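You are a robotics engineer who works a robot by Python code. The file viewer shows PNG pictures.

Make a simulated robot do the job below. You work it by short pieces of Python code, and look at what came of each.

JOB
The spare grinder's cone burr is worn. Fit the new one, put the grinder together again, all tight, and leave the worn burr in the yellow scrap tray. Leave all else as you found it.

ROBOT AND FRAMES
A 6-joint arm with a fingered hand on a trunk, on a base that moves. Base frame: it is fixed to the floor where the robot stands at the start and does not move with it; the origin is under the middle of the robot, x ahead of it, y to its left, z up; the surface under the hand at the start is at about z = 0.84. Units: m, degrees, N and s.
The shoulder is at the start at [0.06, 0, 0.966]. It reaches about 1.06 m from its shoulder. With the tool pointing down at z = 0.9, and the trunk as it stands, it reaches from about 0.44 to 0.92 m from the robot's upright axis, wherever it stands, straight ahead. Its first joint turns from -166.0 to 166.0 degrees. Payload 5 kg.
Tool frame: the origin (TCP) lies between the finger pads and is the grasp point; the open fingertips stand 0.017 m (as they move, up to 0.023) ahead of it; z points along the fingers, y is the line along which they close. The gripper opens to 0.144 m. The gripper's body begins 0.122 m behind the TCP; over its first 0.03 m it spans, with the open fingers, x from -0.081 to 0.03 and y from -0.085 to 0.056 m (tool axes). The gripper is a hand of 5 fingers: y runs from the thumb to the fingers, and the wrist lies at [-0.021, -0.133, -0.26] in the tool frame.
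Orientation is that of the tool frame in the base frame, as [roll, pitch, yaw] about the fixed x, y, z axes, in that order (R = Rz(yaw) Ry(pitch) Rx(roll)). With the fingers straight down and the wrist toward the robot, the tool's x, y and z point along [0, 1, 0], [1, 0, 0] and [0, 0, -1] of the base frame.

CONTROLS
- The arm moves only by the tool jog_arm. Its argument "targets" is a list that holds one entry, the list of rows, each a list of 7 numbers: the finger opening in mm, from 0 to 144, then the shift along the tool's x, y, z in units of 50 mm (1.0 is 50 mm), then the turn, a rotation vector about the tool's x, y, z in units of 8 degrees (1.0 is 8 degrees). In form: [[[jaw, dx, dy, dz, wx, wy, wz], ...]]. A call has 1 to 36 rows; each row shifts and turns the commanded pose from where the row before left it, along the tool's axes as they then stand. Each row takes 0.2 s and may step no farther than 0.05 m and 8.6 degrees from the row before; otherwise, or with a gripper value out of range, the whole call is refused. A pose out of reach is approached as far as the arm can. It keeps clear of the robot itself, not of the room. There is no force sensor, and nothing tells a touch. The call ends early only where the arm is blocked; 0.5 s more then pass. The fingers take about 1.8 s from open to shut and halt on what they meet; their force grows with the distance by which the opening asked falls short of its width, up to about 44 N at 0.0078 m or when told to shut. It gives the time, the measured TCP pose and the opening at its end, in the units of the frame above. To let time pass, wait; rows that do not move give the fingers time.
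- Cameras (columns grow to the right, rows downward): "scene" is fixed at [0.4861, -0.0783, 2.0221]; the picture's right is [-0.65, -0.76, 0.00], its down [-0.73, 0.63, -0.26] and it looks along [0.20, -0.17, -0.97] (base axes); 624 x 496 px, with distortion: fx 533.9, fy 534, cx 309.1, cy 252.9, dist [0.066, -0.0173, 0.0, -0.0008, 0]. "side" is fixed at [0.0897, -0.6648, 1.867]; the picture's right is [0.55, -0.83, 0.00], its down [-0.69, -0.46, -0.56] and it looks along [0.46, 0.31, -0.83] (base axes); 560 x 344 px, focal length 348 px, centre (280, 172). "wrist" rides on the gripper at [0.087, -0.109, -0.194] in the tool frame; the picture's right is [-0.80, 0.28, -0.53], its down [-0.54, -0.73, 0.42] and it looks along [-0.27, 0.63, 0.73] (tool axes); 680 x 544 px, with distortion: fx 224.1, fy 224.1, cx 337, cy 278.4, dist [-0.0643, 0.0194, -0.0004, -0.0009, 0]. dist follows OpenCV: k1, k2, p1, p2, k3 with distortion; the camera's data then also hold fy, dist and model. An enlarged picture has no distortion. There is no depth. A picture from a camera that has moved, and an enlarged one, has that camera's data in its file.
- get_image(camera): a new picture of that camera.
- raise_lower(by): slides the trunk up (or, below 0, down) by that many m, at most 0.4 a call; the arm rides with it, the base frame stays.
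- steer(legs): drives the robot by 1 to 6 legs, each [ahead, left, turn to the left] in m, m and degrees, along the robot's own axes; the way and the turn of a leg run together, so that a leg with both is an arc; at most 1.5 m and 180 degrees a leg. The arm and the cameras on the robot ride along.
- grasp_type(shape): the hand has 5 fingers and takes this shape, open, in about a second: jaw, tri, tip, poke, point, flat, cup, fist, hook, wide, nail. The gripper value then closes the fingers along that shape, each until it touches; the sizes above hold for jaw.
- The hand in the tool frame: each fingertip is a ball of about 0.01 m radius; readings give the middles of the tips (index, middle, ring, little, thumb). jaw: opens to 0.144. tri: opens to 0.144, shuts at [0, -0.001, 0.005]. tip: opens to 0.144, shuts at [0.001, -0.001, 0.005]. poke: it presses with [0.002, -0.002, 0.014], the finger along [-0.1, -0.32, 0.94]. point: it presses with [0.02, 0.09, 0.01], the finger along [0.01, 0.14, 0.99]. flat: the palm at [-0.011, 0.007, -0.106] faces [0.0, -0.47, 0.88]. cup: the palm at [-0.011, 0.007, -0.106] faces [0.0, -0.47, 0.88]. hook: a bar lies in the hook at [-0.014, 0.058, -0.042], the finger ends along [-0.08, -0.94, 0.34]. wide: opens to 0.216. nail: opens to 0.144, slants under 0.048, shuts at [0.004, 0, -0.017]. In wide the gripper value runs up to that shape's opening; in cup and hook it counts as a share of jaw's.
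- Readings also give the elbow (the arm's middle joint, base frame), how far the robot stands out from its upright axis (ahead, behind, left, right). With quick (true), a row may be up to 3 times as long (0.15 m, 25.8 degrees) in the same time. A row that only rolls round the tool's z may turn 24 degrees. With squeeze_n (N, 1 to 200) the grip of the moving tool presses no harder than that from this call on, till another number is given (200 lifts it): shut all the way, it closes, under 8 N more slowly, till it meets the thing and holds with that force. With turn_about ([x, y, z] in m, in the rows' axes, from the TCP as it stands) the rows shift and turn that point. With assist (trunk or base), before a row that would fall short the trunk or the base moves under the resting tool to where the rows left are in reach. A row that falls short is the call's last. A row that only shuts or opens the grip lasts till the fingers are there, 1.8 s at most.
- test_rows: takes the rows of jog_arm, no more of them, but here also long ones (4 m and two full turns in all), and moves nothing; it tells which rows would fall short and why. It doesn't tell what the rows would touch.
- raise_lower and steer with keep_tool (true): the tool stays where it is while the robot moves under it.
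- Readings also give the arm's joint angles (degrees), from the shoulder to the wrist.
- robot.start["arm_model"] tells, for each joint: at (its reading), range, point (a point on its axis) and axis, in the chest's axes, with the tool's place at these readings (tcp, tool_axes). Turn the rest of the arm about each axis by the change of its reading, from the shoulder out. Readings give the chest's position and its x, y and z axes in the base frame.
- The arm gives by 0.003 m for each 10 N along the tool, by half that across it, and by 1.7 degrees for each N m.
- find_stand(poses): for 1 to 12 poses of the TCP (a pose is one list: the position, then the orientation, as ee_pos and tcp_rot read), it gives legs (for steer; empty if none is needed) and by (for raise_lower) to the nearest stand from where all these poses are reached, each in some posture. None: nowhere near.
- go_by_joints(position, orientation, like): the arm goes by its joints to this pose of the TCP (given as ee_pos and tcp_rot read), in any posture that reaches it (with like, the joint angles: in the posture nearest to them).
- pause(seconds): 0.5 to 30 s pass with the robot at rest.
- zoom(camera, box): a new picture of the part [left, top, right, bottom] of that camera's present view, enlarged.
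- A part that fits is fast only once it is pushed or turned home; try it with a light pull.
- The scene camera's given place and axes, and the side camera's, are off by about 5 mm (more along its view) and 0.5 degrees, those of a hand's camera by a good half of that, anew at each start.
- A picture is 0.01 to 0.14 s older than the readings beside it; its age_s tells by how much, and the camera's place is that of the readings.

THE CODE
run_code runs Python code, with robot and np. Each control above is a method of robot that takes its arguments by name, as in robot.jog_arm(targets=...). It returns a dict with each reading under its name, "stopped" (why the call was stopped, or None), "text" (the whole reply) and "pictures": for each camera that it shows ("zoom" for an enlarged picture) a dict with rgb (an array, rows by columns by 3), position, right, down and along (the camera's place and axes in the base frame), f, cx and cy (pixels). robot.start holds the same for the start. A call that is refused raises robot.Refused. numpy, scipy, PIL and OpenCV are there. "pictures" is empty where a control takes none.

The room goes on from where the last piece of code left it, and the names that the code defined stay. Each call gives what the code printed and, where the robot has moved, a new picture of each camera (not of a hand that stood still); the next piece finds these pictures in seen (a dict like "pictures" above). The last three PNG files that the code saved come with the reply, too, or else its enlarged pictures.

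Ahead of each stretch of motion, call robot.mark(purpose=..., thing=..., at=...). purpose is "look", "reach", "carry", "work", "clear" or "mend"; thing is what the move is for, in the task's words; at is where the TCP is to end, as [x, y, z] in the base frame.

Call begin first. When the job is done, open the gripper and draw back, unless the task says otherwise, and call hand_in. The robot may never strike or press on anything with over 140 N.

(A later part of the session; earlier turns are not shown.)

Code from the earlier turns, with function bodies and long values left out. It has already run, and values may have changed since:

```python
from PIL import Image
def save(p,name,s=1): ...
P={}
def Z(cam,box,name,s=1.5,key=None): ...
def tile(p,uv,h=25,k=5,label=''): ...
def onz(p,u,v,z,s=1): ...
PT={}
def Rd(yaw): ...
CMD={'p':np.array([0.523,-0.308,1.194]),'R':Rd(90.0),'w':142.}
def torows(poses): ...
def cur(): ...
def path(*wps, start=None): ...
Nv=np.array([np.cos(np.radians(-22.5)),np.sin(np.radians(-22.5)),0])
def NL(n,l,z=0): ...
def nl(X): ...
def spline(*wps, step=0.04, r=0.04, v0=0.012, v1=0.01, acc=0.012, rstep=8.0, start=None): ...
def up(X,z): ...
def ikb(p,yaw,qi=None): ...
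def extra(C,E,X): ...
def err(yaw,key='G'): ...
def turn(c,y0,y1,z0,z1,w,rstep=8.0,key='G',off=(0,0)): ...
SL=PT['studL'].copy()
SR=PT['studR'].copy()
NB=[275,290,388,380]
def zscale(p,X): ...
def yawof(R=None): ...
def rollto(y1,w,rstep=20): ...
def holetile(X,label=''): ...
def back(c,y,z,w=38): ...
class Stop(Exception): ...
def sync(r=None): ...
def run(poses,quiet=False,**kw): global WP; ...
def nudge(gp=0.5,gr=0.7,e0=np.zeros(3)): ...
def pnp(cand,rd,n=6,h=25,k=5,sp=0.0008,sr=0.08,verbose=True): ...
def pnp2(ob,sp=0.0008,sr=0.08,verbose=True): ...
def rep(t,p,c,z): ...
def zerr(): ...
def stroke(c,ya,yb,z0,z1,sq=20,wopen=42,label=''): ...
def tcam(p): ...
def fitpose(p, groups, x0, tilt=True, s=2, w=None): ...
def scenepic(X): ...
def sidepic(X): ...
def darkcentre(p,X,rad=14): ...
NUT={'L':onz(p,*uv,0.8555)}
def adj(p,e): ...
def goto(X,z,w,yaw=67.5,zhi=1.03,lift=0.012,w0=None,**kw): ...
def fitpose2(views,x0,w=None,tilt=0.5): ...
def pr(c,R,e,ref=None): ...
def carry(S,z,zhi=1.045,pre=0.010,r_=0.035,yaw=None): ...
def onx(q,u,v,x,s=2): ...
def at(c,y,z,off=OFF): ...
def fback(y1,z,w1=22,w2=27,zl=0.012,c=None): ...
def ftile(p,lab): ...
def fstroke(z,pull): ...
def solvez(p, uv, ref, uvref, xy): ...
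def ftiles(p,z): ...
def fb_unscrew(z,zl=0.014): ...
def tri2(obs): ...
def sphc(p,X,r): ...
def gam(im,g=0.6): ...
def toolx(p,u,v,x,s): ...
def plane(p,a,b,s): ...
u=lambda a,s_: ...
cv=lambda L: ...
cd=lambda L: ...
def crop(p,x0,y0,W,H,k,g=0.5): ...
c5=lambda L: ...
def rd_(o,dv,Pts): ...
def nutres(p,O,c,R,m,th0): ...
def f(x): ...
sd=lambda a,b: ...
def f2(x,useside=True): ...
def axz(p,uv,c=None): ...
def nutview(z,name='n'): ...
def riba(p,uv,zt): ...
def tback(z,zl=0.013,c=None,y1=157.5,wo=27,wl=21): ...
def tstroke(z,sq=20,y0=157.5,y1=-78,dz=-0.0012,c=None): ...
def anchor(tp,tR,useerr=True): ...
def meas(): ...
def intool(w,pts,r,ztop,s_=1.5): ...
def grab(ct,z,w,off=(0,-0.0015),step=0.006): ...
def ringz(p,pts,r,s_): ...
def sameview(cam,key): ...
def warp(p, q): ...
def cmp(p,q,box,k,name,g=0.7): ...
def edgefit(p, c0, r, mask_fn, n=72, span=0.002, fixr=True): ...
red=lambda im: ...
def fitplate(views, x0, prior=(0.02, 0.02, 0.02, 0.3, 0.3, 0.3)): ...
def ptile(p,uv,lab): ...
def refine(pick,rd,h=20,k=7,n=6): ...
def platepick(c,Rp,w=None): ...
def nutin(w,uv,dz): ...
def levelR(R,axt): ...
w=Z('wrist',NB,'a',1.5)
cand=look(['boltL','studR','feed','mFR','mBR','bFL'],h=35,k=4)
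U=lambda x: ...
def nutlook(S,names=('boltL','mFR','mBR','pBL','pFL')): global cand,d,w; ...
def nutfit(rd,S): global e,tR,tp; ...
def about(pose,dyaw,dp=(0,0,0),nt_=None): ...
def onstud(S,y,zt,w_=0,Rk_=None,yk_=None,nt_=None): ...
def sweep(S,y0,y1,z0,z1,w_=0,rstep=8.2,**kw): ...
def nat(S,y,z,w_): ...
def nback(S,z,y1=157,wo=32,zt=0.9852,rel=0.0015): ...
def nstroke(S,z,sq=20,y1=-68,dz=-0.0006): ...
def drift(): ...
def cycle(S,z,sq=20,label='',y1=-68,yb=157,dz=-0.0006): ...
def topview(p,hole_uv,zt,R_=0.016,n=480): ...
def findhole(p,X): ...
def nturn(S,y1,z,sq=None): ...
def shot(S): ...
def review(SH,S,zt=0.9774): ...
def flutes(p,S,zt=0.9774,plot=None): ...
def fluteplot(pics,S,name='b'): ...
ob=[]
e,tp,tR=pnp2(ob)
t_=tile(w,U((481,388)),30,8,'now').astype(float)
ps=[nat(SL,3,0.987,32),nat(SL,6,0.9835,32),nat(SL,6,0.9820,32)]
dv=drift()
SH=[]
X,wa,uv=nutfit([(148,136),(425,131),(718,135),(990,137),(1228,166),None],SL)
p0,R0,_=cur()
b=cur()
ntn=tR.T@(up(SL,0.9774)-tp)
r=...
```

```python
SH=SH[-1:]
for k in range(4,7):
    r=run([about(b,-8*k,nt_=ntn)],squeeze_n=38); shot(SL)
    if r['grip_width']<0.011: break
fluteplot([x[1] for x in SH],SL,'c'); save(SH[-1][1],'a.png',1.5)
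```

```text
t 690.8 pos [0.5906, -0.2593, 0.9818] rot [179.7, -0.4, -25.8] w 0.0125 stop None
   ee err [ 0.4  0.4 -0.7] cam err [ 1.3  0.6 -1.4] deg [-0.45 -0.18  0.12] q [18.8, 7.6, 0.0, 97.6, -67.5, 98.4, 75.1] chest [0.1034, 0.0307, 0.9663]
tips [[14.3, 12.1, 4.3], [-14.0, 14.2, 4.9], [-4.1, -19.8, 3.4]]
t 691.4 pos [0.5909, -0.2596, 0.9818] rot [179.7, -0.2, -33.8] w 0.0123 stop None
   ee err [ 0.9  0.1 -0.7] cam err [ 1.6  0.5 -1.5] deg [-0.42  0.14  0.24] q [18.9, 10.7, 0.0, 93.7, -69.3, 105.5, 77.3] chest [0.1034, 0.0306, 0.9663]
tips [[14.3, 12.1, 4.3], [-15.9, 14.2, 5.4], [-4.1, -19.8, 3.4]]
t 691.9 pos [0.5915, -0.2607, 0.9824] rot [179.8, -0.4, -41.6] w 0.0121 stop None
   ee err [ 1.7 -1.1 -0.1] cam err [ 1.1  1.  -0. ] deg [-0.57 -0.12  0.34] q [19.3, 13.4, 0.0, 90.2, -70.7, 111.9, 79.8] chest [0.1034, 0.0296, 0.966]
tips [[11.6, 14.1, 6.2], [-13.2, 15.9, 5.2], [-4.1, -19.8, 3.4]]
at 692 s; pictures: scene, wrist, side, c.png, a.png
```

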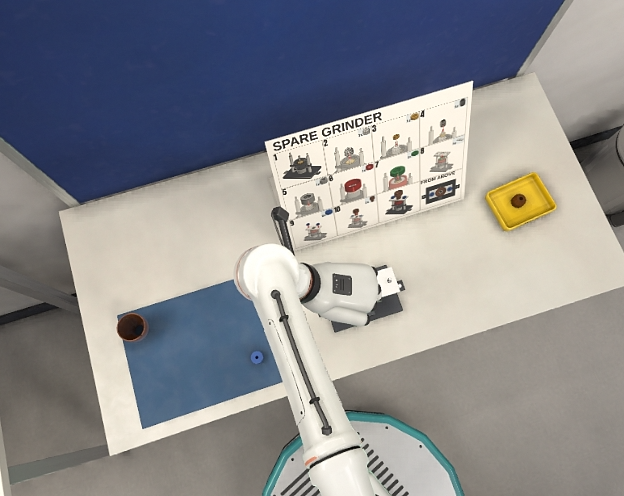

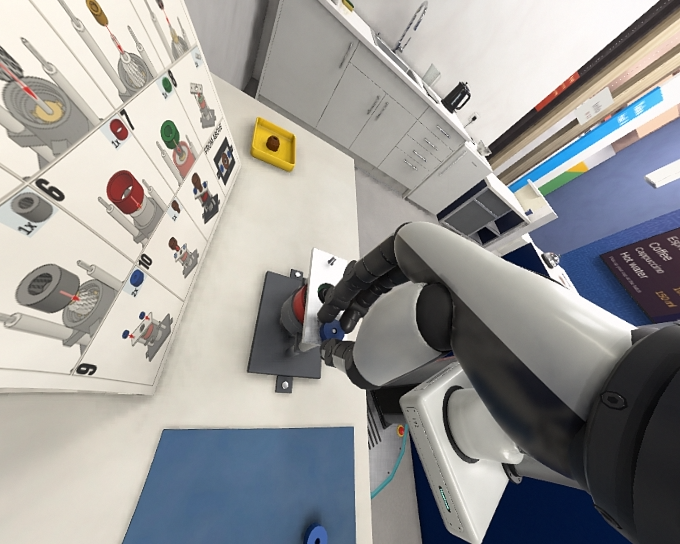

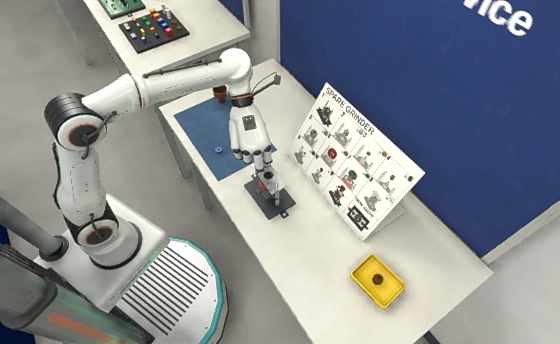

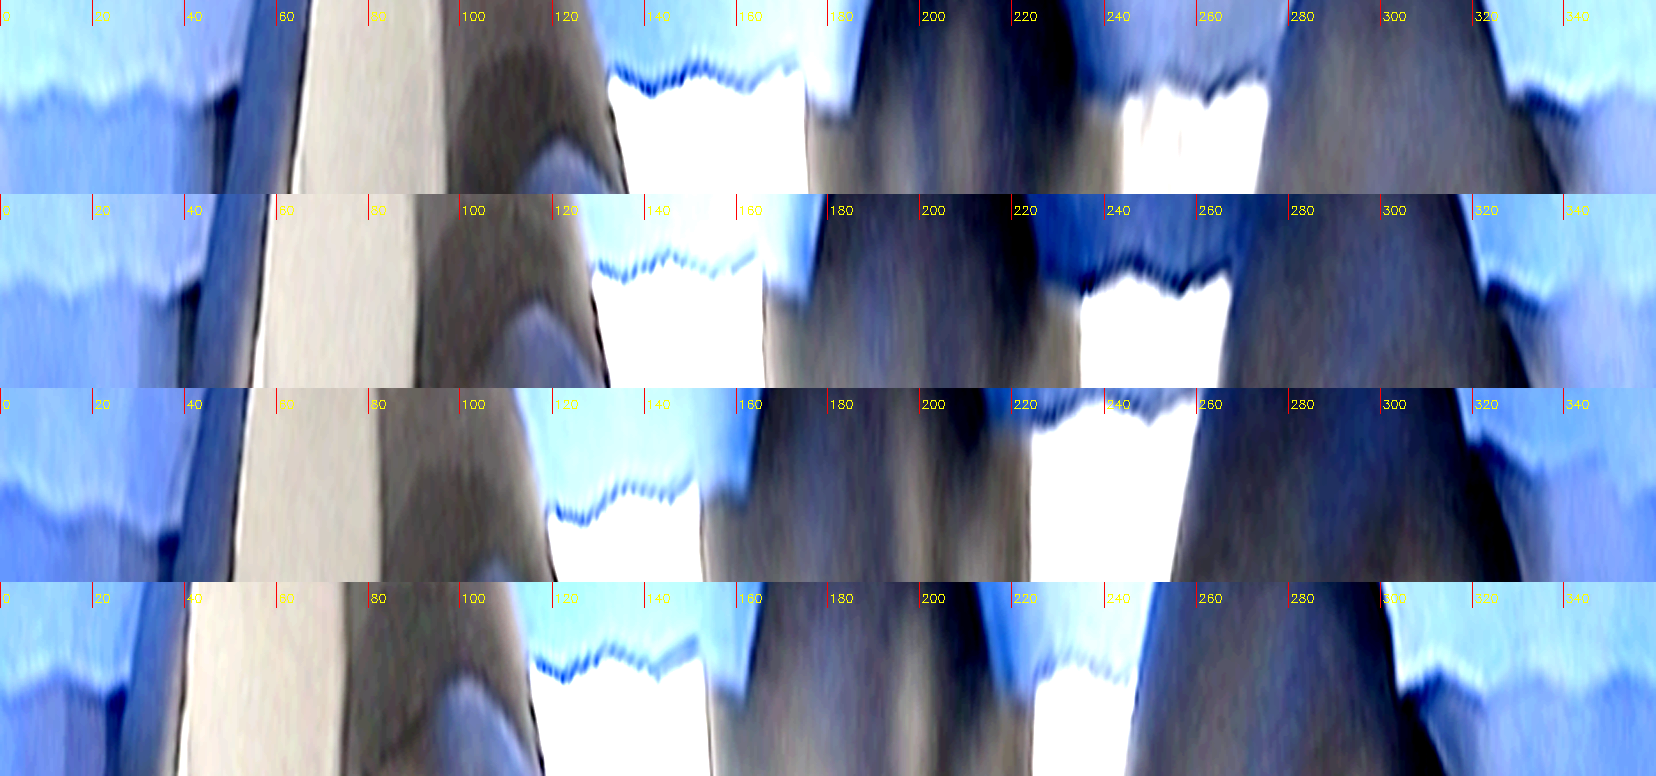

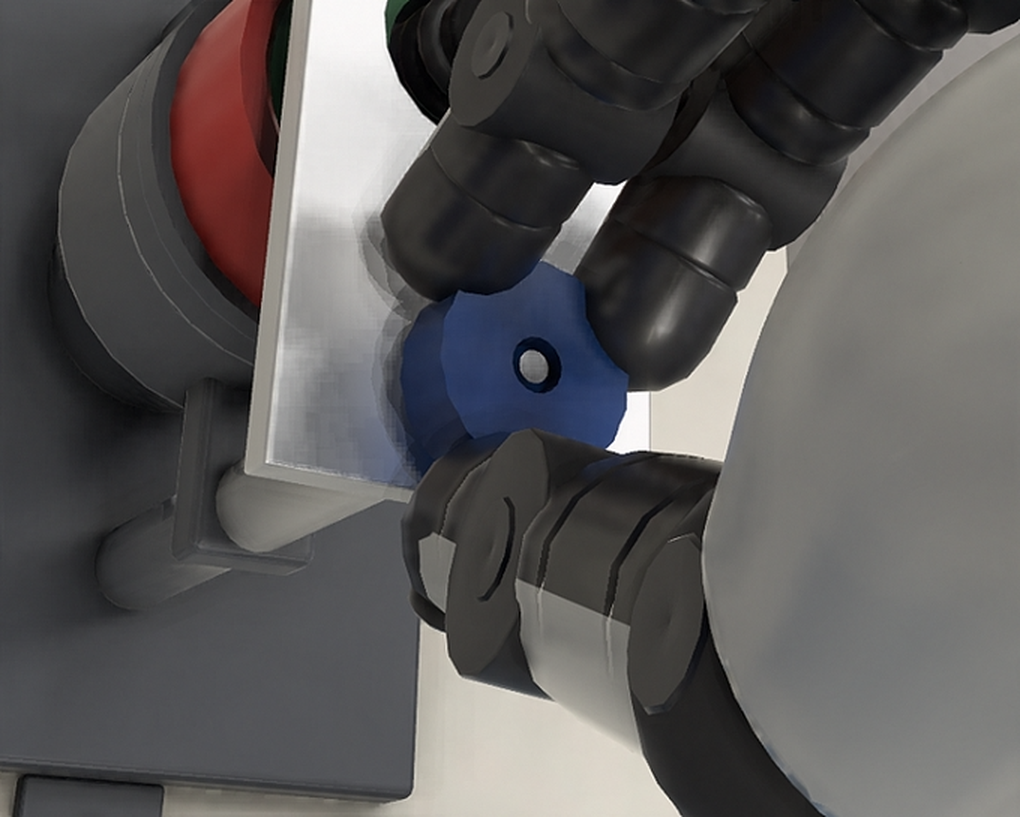

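```python
SH=SH[-1:]
for k in range(7,10):
    r=run([about(b,-8*k,nt_=ntn)],squeeze_n=44); shot(SL)
    if r['grip_width']<0.010: break
fluteplot([x[1] for x in SH],SL,'c'); save(SH[-1][1],'a.png',1.5); Image.fromarray(np.hstack([x[2] for x in SH])).save('b.png')
```

```text
t 692.6 pos [0.5915, -0.2587, 0.981] rot [179.9, -0.2, -49.9] w 0.0114 stop None
   ee err [ 1.8  0.8 -1.5] cam err [ 0.2  3.  -1.6] deg [-0.26  0.1  -0.  ] q [19.8, 16.6, 0.0, 86.0, -72.4, 119.6, 81.3] chest [0.1033, 0.0301, 0.9661]
tips [[14.0, 13.8, 5.4], [-14.9, 12.8, 3.6], [-3.3, -18.8, 3.7]]
t 693.3 pos [0.5905, -0.2567, 0.9829] rot [179.9, -0.1, -57.9] w 0.01 stop None
   ee err [1.  2.7 0.4] cam err [ 0.   4.4 -0.9] deg [-0.17  0.1   0.14] q [20.6, 19.2, 0.0, 82.4, -74.1, 126.5, 82.7] chest [0.1029, 0.0306, 0.9647]
tips [[12.8, 16.2, 6.1], [-13.4, 11.8, 4.1], [-1.2, -18.2, 3.2]]
t 694.0 pos [0.59, -0.2569, 0.9825] rot [179.7, 0.0, -65.7] w 0.0109 stop None
   ee err [0.6 2.4 0. ] cam err [ 1.2  2.9 -0.3] deg [-0.18  0.29  0.2 ] q [21.5, 22.2, 0.0, 78.4, -76.4, 133.9, 83.6] chest [0.1033, 0.0303, 0.9647]
tips [[15.0, 14.7, 5.5], [-15.2, 10.9, 2.3], [-2.5, -19.0, 2.6]]
at 694 s; pictures: scene, wrist, side, c.png, a.png, b.png
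```

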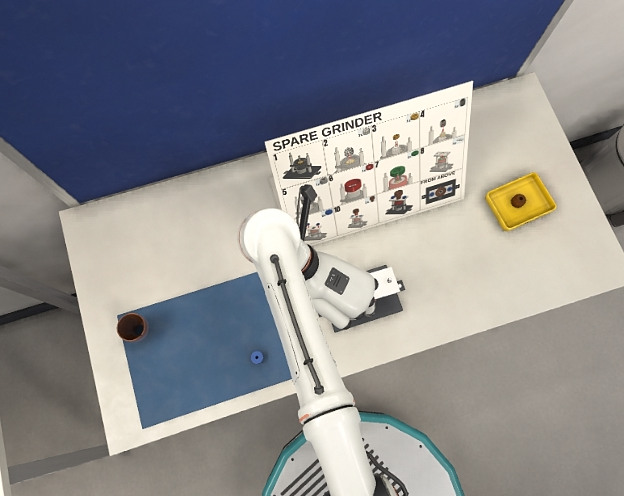

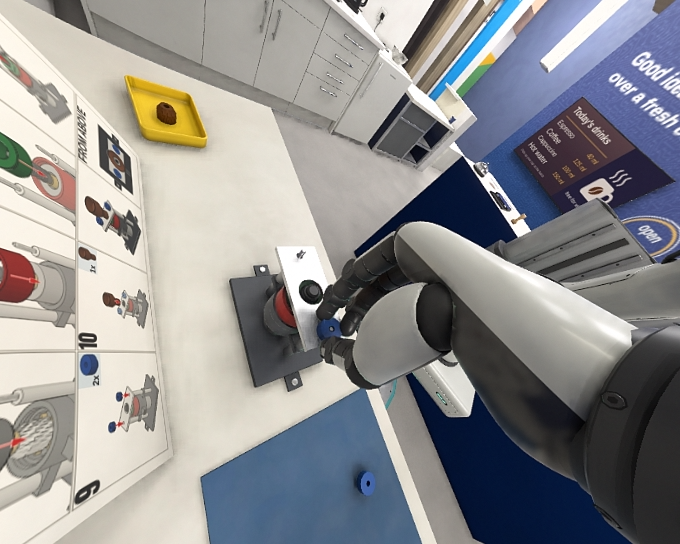

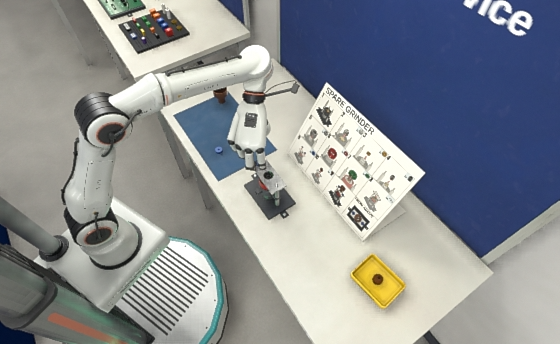

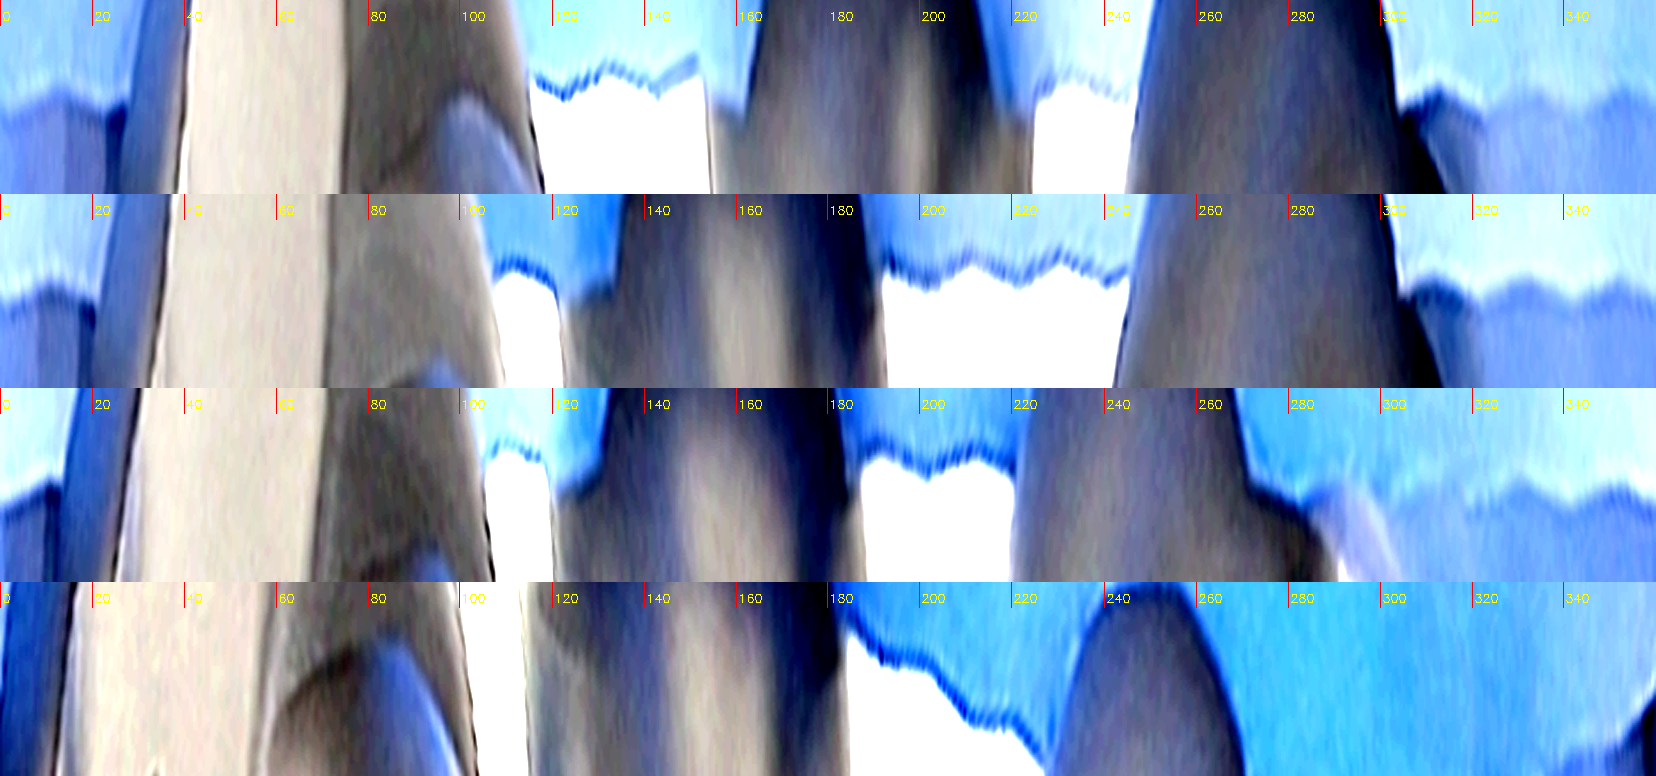

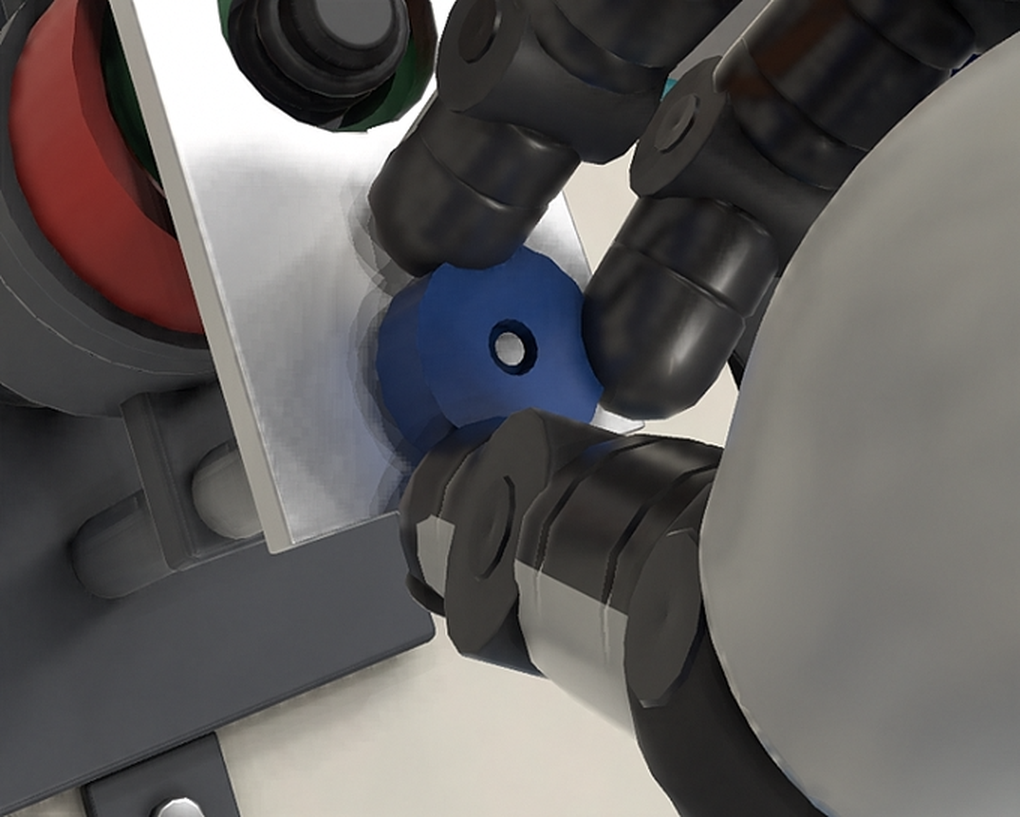

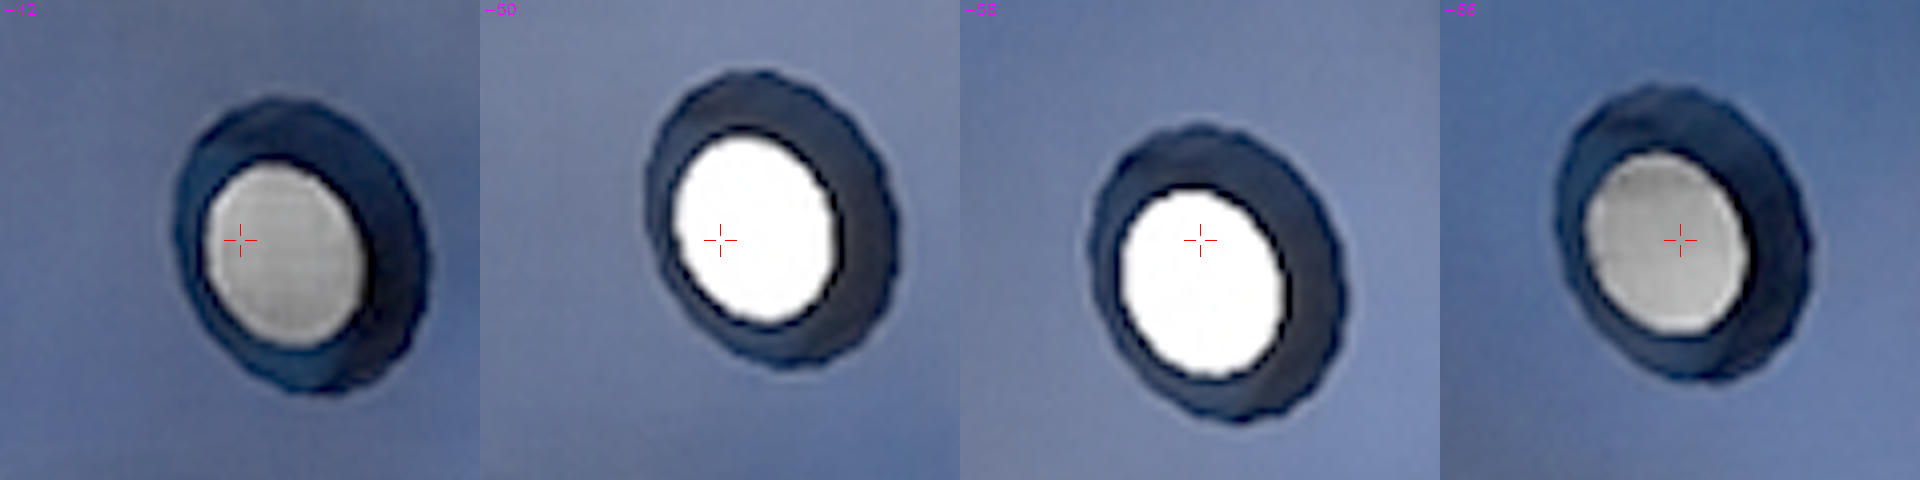

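```python
robot.mark(purpose="clear",thing="blue nut",at=[0.590,-0.259,1.0])
p0,R0,_=cur()
r=run([(p0,R0,34),(p0+[0,0,0.005],R0,36),(p0+[0,0,0.014],R0,38)],quiet=True); print('drift',(drift()*1000).round(1))
CMD['p']=CMD['p']+0.6*drift()
robot.mark(purpose="reach",thing="second blue nut",at=[float(NUT['R'][0]),float(NUT['R'][1]),0.860])
T=NUT['R']+0.001*Nv[:2]+[0.0015,0.0]
ps=spline((up(CMD['p'],1.035),-45,40),([0.606,-0.16,1.03],50,40),(up(T,0.985),67.5,40),(up(T,0.882),67.5,40),r=0.04)
print(len(ps),robot.test_rows(targets=[torows(ps)])['text'][:200])
r=run(ps)
w=Z('wrist',NB,'a',1.5)
s=Z('scene',[310,250,414,340],None,1.5,key='s14'); d=Z('side',[243,148,303,193],None,1.5,key='d14')
cmp(P['s1'],s,[140,110,520,350],1.6,'b')
cmp(P['d0'],d,[100,60,400,344],2,'c')
```

```text
t 695.9 pos [0.5907, -0.2591, 0.9957] rot [179.8, 0.1, -65.9] w 0.0388 stop None
   ee err [ 1.3  0.2 -0.8] cam err [ 0.7  0.8 -0.8] deg [-0.12  0.22  0.03] q [21.8, 22.2, 0.0, 76.3, -78.7, 137.0, 80.4] chest [0.1037, 0.0295, 0.9649]
drift [ 0.9 -0.2 -0. ]
21 every row is in reach
fingertips at the last pose, as now bent (base frame): [[0.654, -0.045, 0.876], [0.645, -0.067, 0.877], [0.6, -0.073, 0.961], [0.592, -0.088, 0.97], [0.595, -0.034, 0.878]]
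t 700.5 pos [0.6232, -0.0449, 0.8808] rot [-179.9, 0.0, 67.4] w 0.04 stop None
   ee err [ 0.3  0.3 -1.2] cam err [-0.3  0.6 -2.3] deg [ 0.02 -0.05 -0.08] q [7.7, -12.7, 0.0, 133.7, -29.0, 28.4, 24.9] chest [0.1019, 0.031, 0.9661]
tips [[12.0, 30.2, 5.3], [-12.3, 30.0, 3.8], [-0.1, -31.7, 4.4]]
at 701 s; pictures: scene, wrist, side, a.png, b.png, c.png
```

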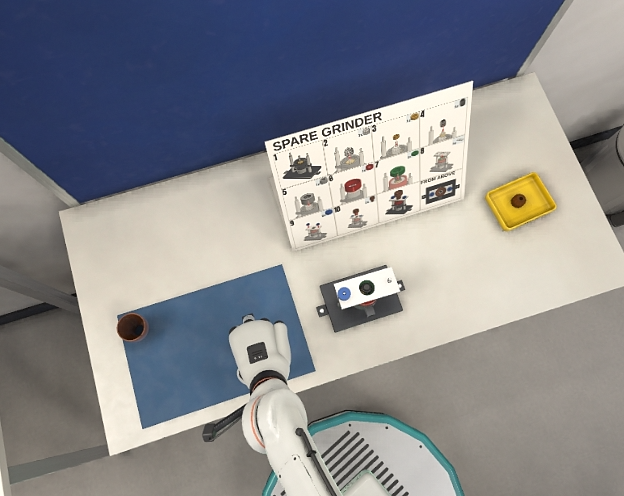

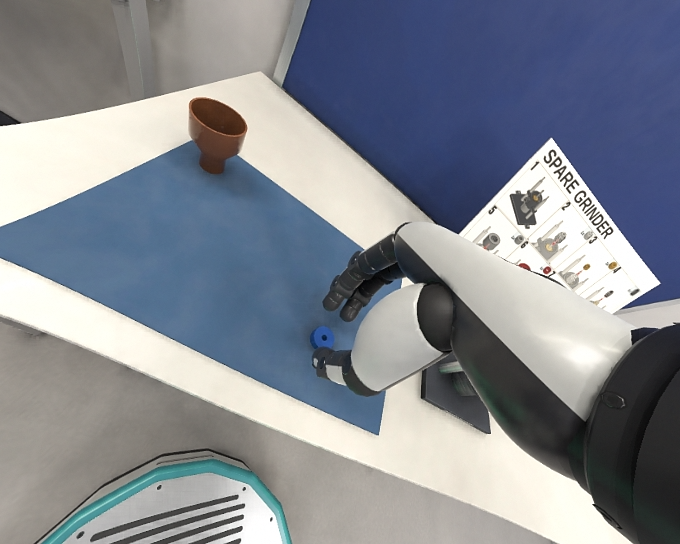

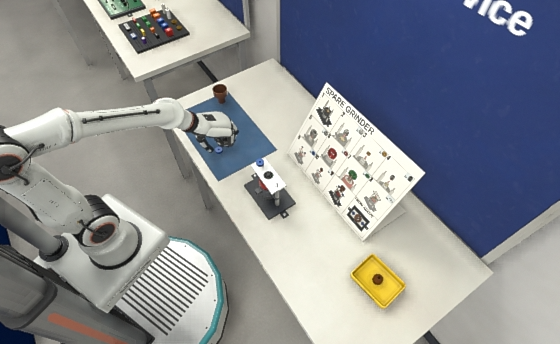

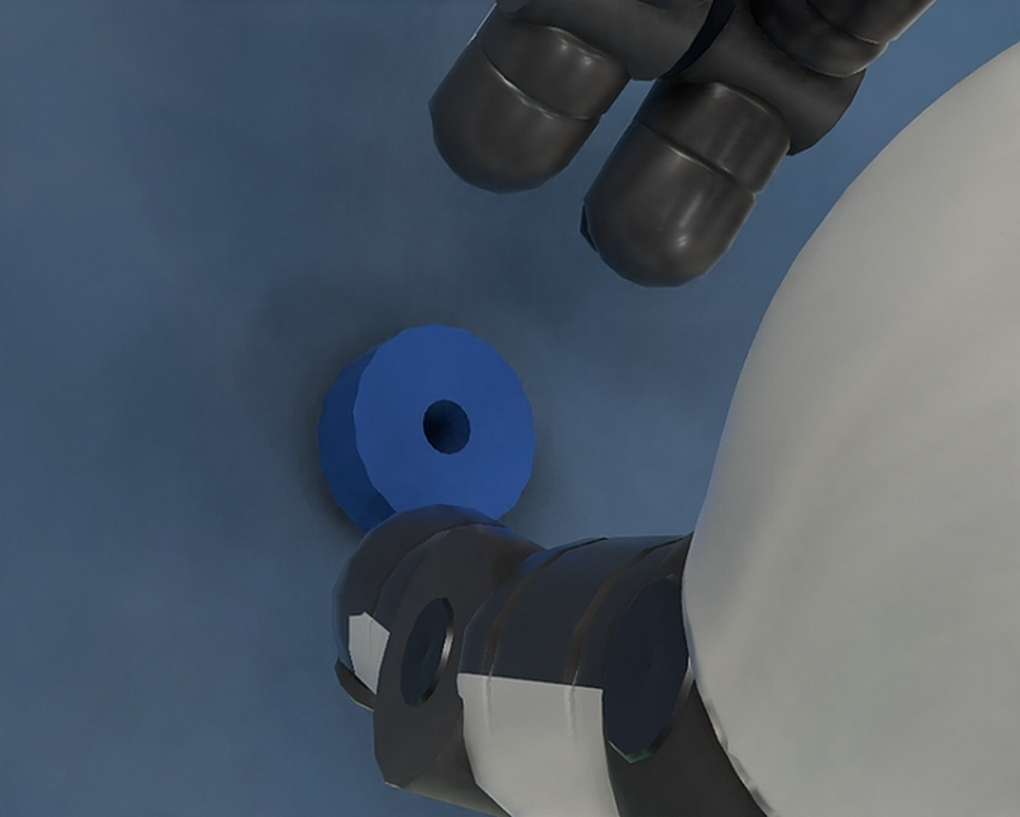

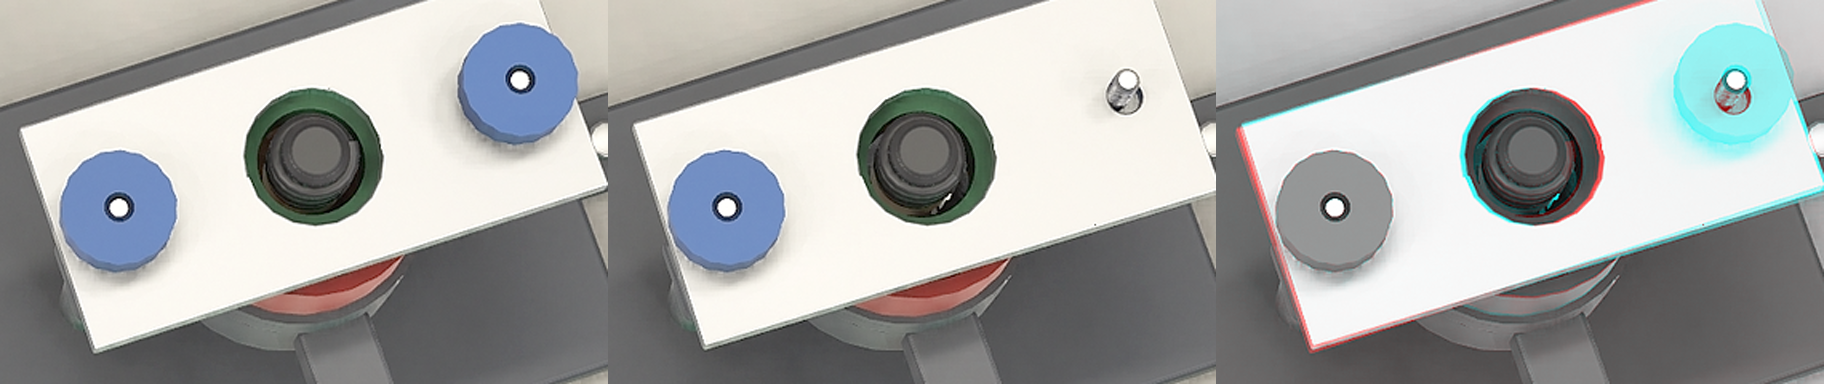

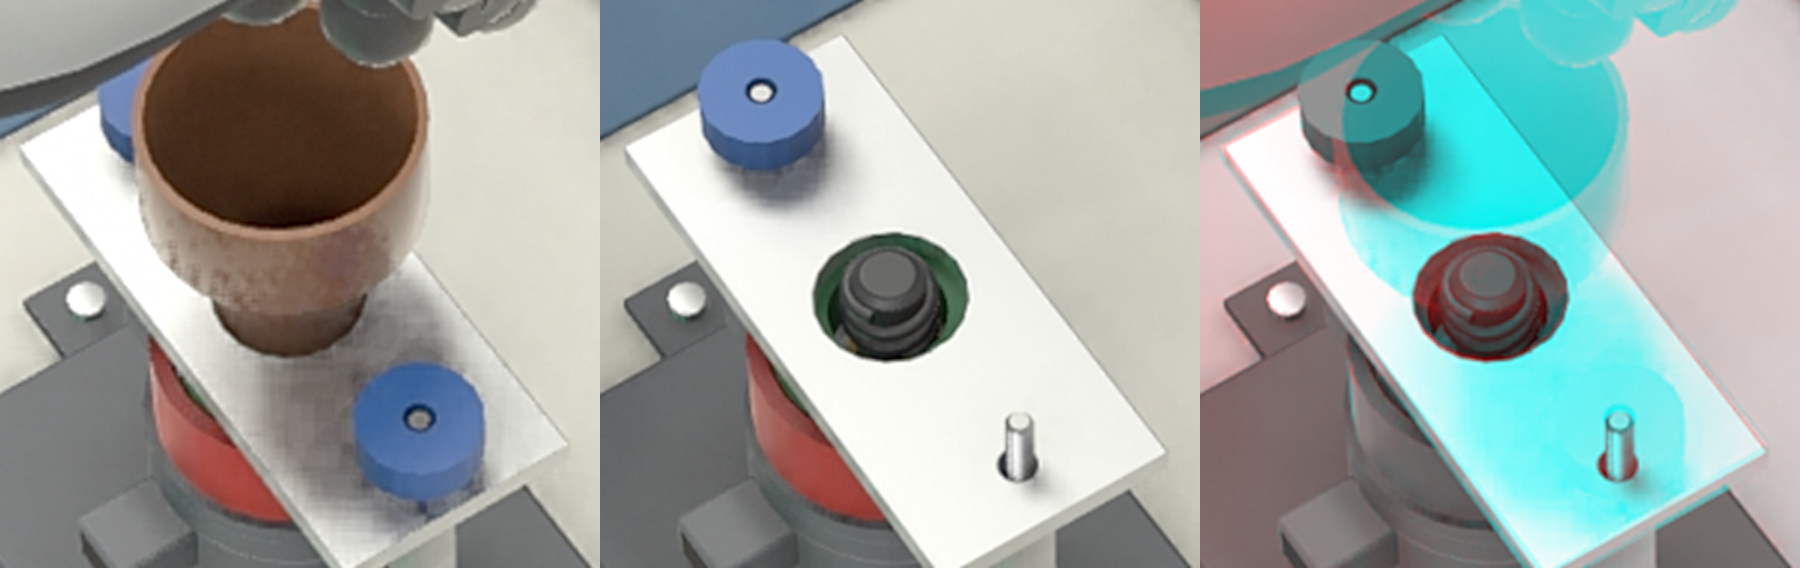

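```python
ct=nutin(w,(447,426.5),meas()[0][2]-0.8555); print(ct*1000,meas()[0])
r=grab(ct,0.8602,38,off=(0,-0.001),step=0.007)
w=Z('wrist',NB,'a',1.5)
```

```text
[-1.3918 -2.7025 24.7531] [ 0.6229 -0.0447  0.8803]
t 701.8 pos [0.6207, -0.0458, 0.8614] rot [-179.9, 0.0, 67.3] w 0.0386 stop None
   ee err [-0.1 -0.  -0.5] cam err [ 1.4 -1.  -2. ] deg [ 0.03  0.04 -0.16] q [7.8, -11.2, 0.0, 135.5, -31.1, 24.9, 29.0] chest [0.102, 0.031, 0.966]
tips [[11.4, 29.4, 6.6], [-12.6, 28.4, 4.9], [-0.2, -29.7, 3.8]]
at 702 s; pictures: scene, wrist, side, a.png
```

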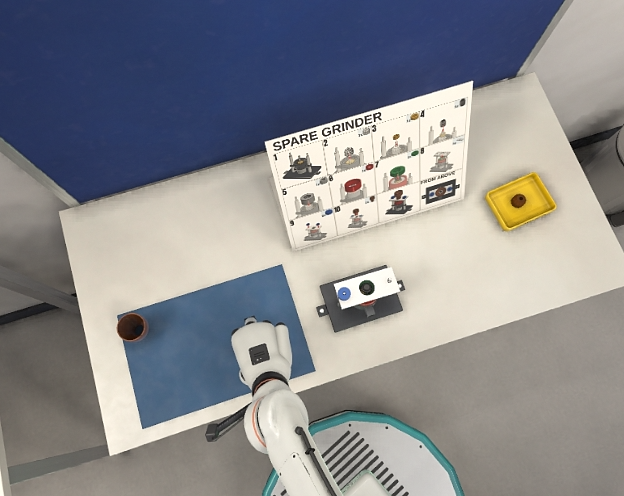

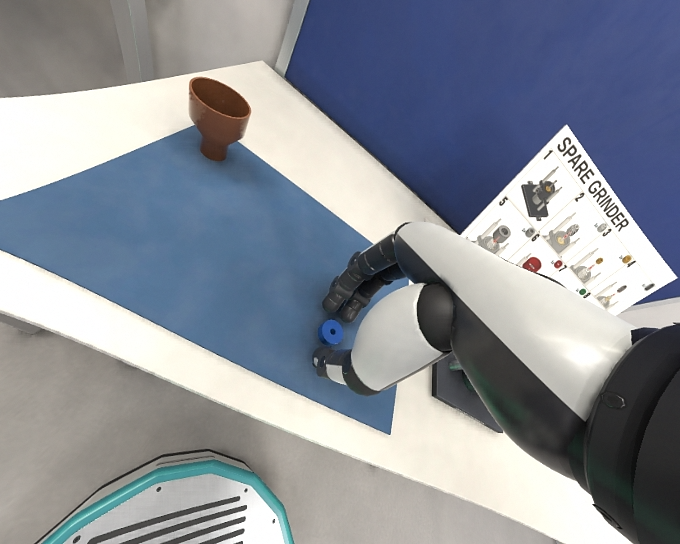

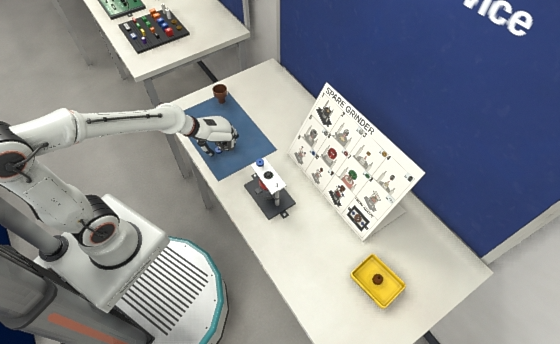

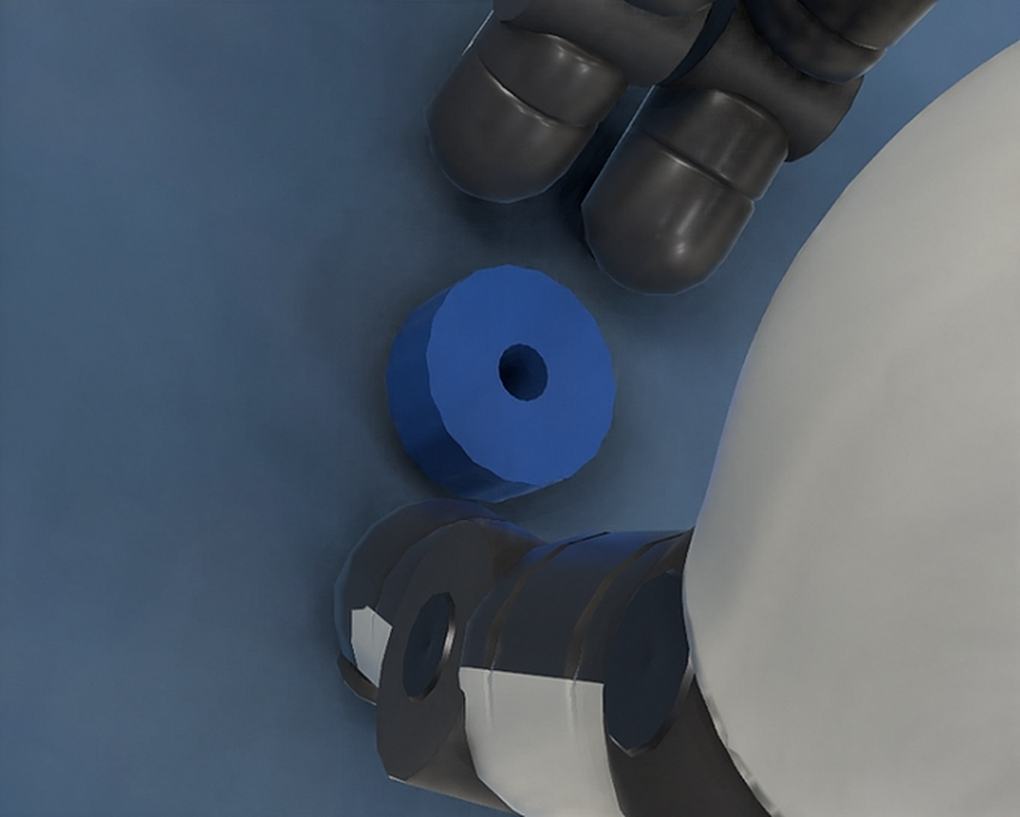

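```python
p0,R0,_=cur(); p1=p0+[0,0,-0.0012]
r=run([(p1,R0,33),(p1,R0,0)],squeeze_n=11)
robot.mark(purpose="carry",thing="second blue nut",at=[0.5535,-0.3473,0.985])
r=run(path(dict(p=p1+[0,0,0.006],step=0.003),dict(p=p1+[0,0,0.020],step=0.007)))
w=Z('wrist',NB,'a',1.5)
```

```text
t 703.3 pos [0.6212, -0.046, 0.8606] rot [-180.0, -0.1, 67.3] w 0.0175 stop None
   ee err [ 0.4 -0.2 -0.1] cam err [ 1.8  0.4 -0.8] deg [ 0.1  -0.07 -0.2 ] q [7.9, -11.3, 0.0, 135.7, -31.1, 24.8, 29.1] chest [0.1018, 0.0311, 0.9661]
tips [[13.0, 17.5, 5.8], [-13.0, 16.9, 6.3], [-0.2, -23.0, 4.2]]
t 704.6 pos [0.6203, -0.0457, 0.8805] rot [-180.0, 0.0, 67.3] w 0.0148 stop None
   ee err [-0.5  0.1 -0.2] cam err [-0.6 -0.   0.1] deg [-0.09 -0.04 -0.15] q [7.8, -13.2, 0.0, 134.3, -29.1, 28.3, 25.0] chest [0.1018, 0.0311, 0.966]
tips [[12.9, 15.8, 5.8], [-12.4, 16.7, 4.1], [0.5, -21.2, 3.7]]
at 705 s; pictures: scene, wrist, side, a.png
```

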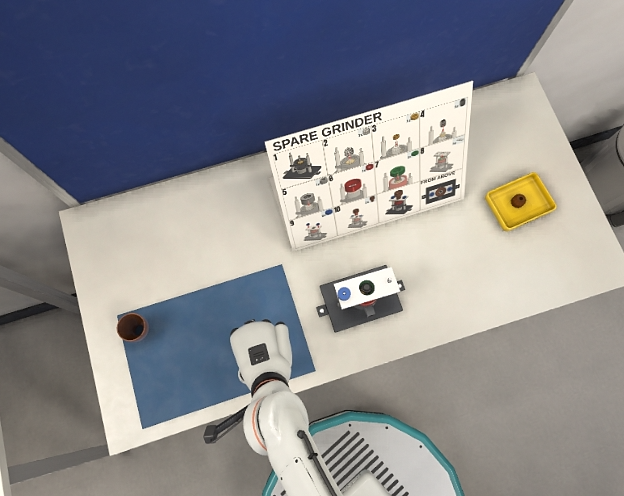

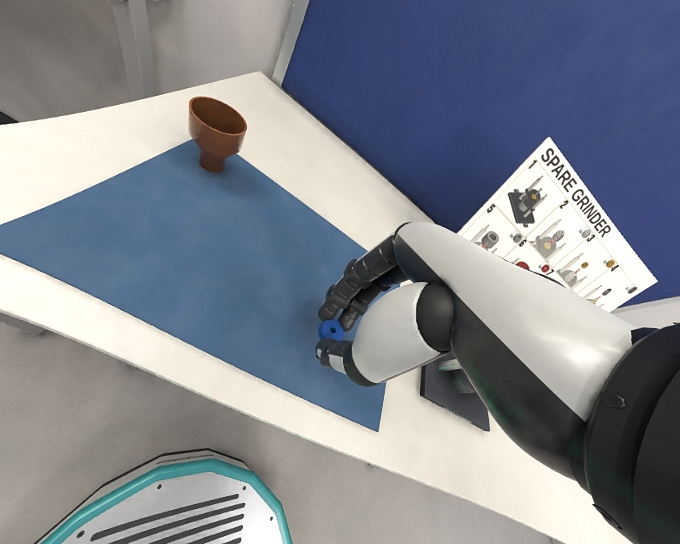

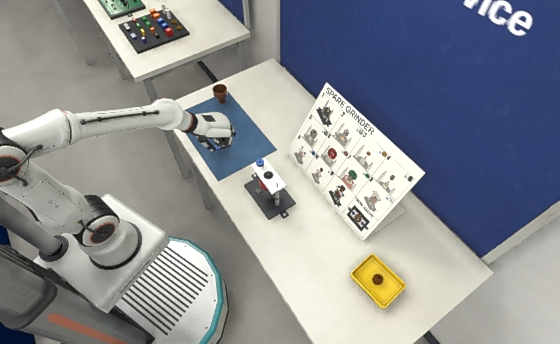

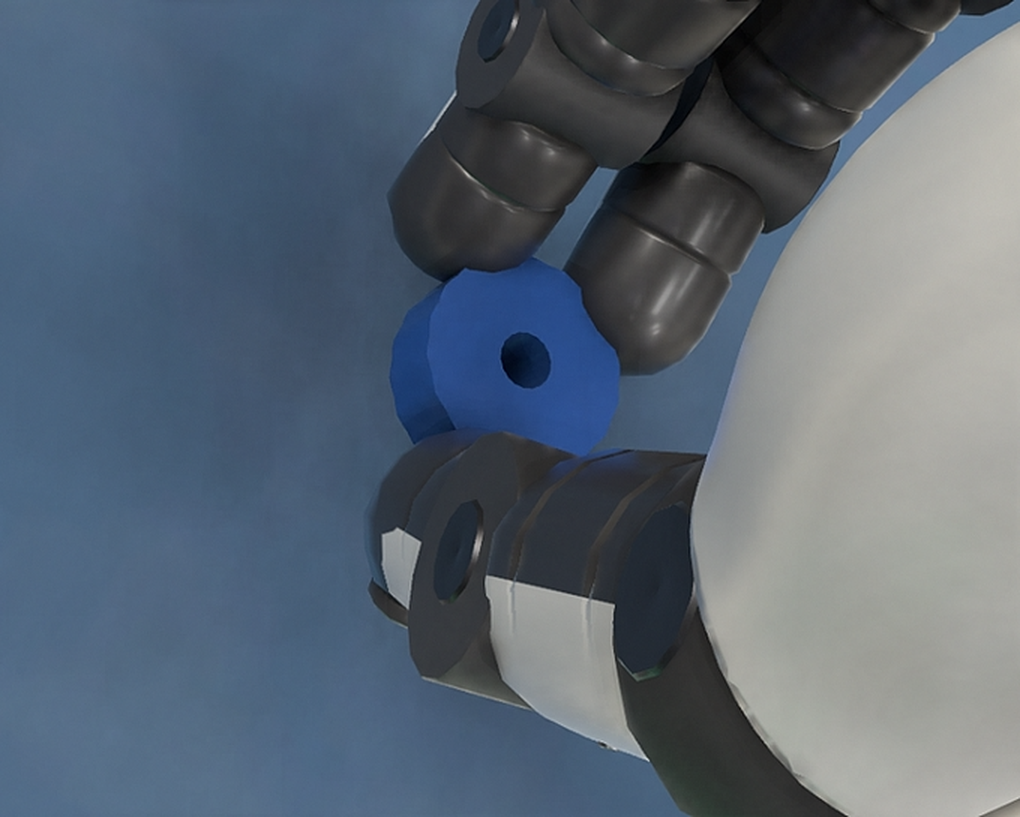

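```python
top=[(432,316),(428,352),(436,393),(454,428),(443,287),(531,257),(568,274),(619,356),(620,392),(612,425),(595,448)]
bot=[(390,371),(394,340),(408,311),(397,410),(413,444)]
c,Rc,res=fitpose2([(tcam(w),1.5,[(0.0131,0,top),(0.0131,-0.009,bot),(0,0,[(526,360.5)]*3)])],np.array([0,0,-0.004]),w=[0.02,0.02,0.0005]); print(c*1000,Rc[:,2],res)
axc=Rc[:,2]-np.array([0.009,0.018,0])*0.7; axt=axc*[1,-1,-1]; axt/=np.linalg.norm(axt); nt=c*[1,-1,-1]; print(axt,nt)
R1=levelR(Rd(70),axt)
T=up(SR,0.9765+0.006+0.015)-R1@nt+[0.001,0.0005,0]
ps=spline((up(CMD['p'],1.01),),(up(T,1.05),R1),(T,R1),r=0.035,step=0.035,acc=0.008,v1=0.007)
print(robot.test_rows(targets=[torows(ps)])['text'][:100])
for p_,_,_ in ps: print(np.round(p_,3),round(np.linalg.norm(p_[:2]-SL[:2]),3))
```

```text
[ 1.2826  1.2556 -2.3701] [ 0.0255 -0.0081  0.9996] 0.2620018500740229
[ 0.0192  0.0207 -0.9996] [ 0.0013 -0.0013  0.0024]
every row is in reach
fingertips at the last pose, as now bent (base frame): [[0.574, -0.341, 0.995]
[ 0.621 -0.046  0.897] 0.215
[ 0.621 -0.046  0.92 ] 0.215
[ 0.621 -0.046  0.951] 0.215
[ 0.621 -0.047  0.986] 0.214
[ 0.616 -0.067  1.011] 0.193
[ 0.609 -0.1    1.017] 0.16
[ 0.602 -0.133  1.022] 0.126
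[ 0.595 -0.167  1.026] 0.092
[ 0.587 -0.2    1.03 ] 0.059
[ 0.58  -0.233  1.035] 0.027
[ 0.573 -0.267  1.039] 0.019
[ 0.566 -0.3    1.044] 0.048
[ 0.559 -0.332  1.046] 0.08
[ 0.555 -0.348  1.029] 0.096
[ 0.555 -0.348  1.011] 0.096
[ 0.555 -0.348  1.   ] 0.096
at 705 s; pictures: scene, wrist, side
```

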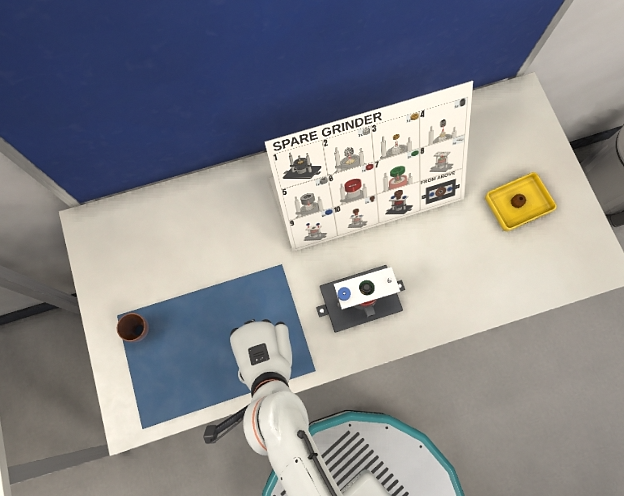

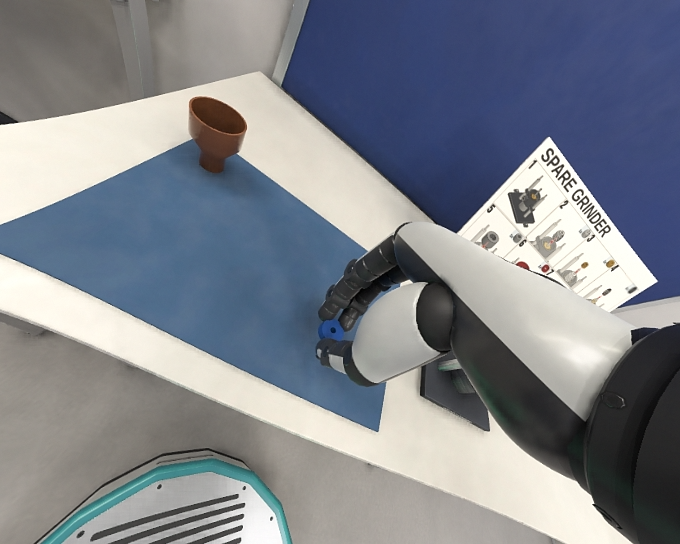

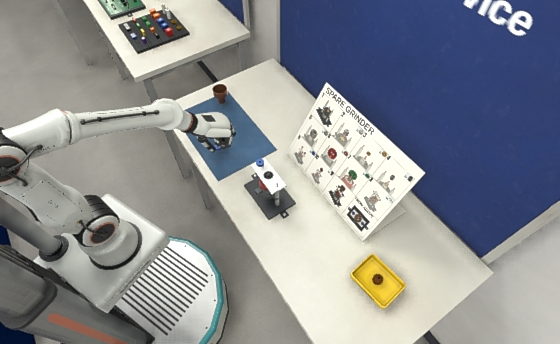

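```python
ps[-1]=(ps[-1][0]+[0,0,0.001],)+ps[-1][1:]
r=run(ps)
nt=np.array([0.0006,-0.0005,0.004])
nutlook(SR,('boltL','studL','feed','mFR','mBR','bFL')); save(w,'a.png',1.5); save(d,'b.png',1.5)
Image.open('m.png').save('m.png')
```

```text
t 708.5 pos [0.554, -0.3487, 1.0008] rot [179.0, -0.9, 70.0] w 0.0138 stop None
   ee err [-1.1 -0.3 -0.1] cam err [-1.8  0.2 -1.1] deg [-0.08  0.08  0.02] q [54.9, -1.9, 0.0, 106.0, 14.9, 55.4, -63.9] chest [0.1031, 0.0286, 0.9659]
tips [[12.9, 15.8, 5.8], [-12.8, 16.0, 5.1], [0.5, -21.2, 3.7]]
at 708 s; pictures: scene, wrist, side, a.png, b.png, m.png
```

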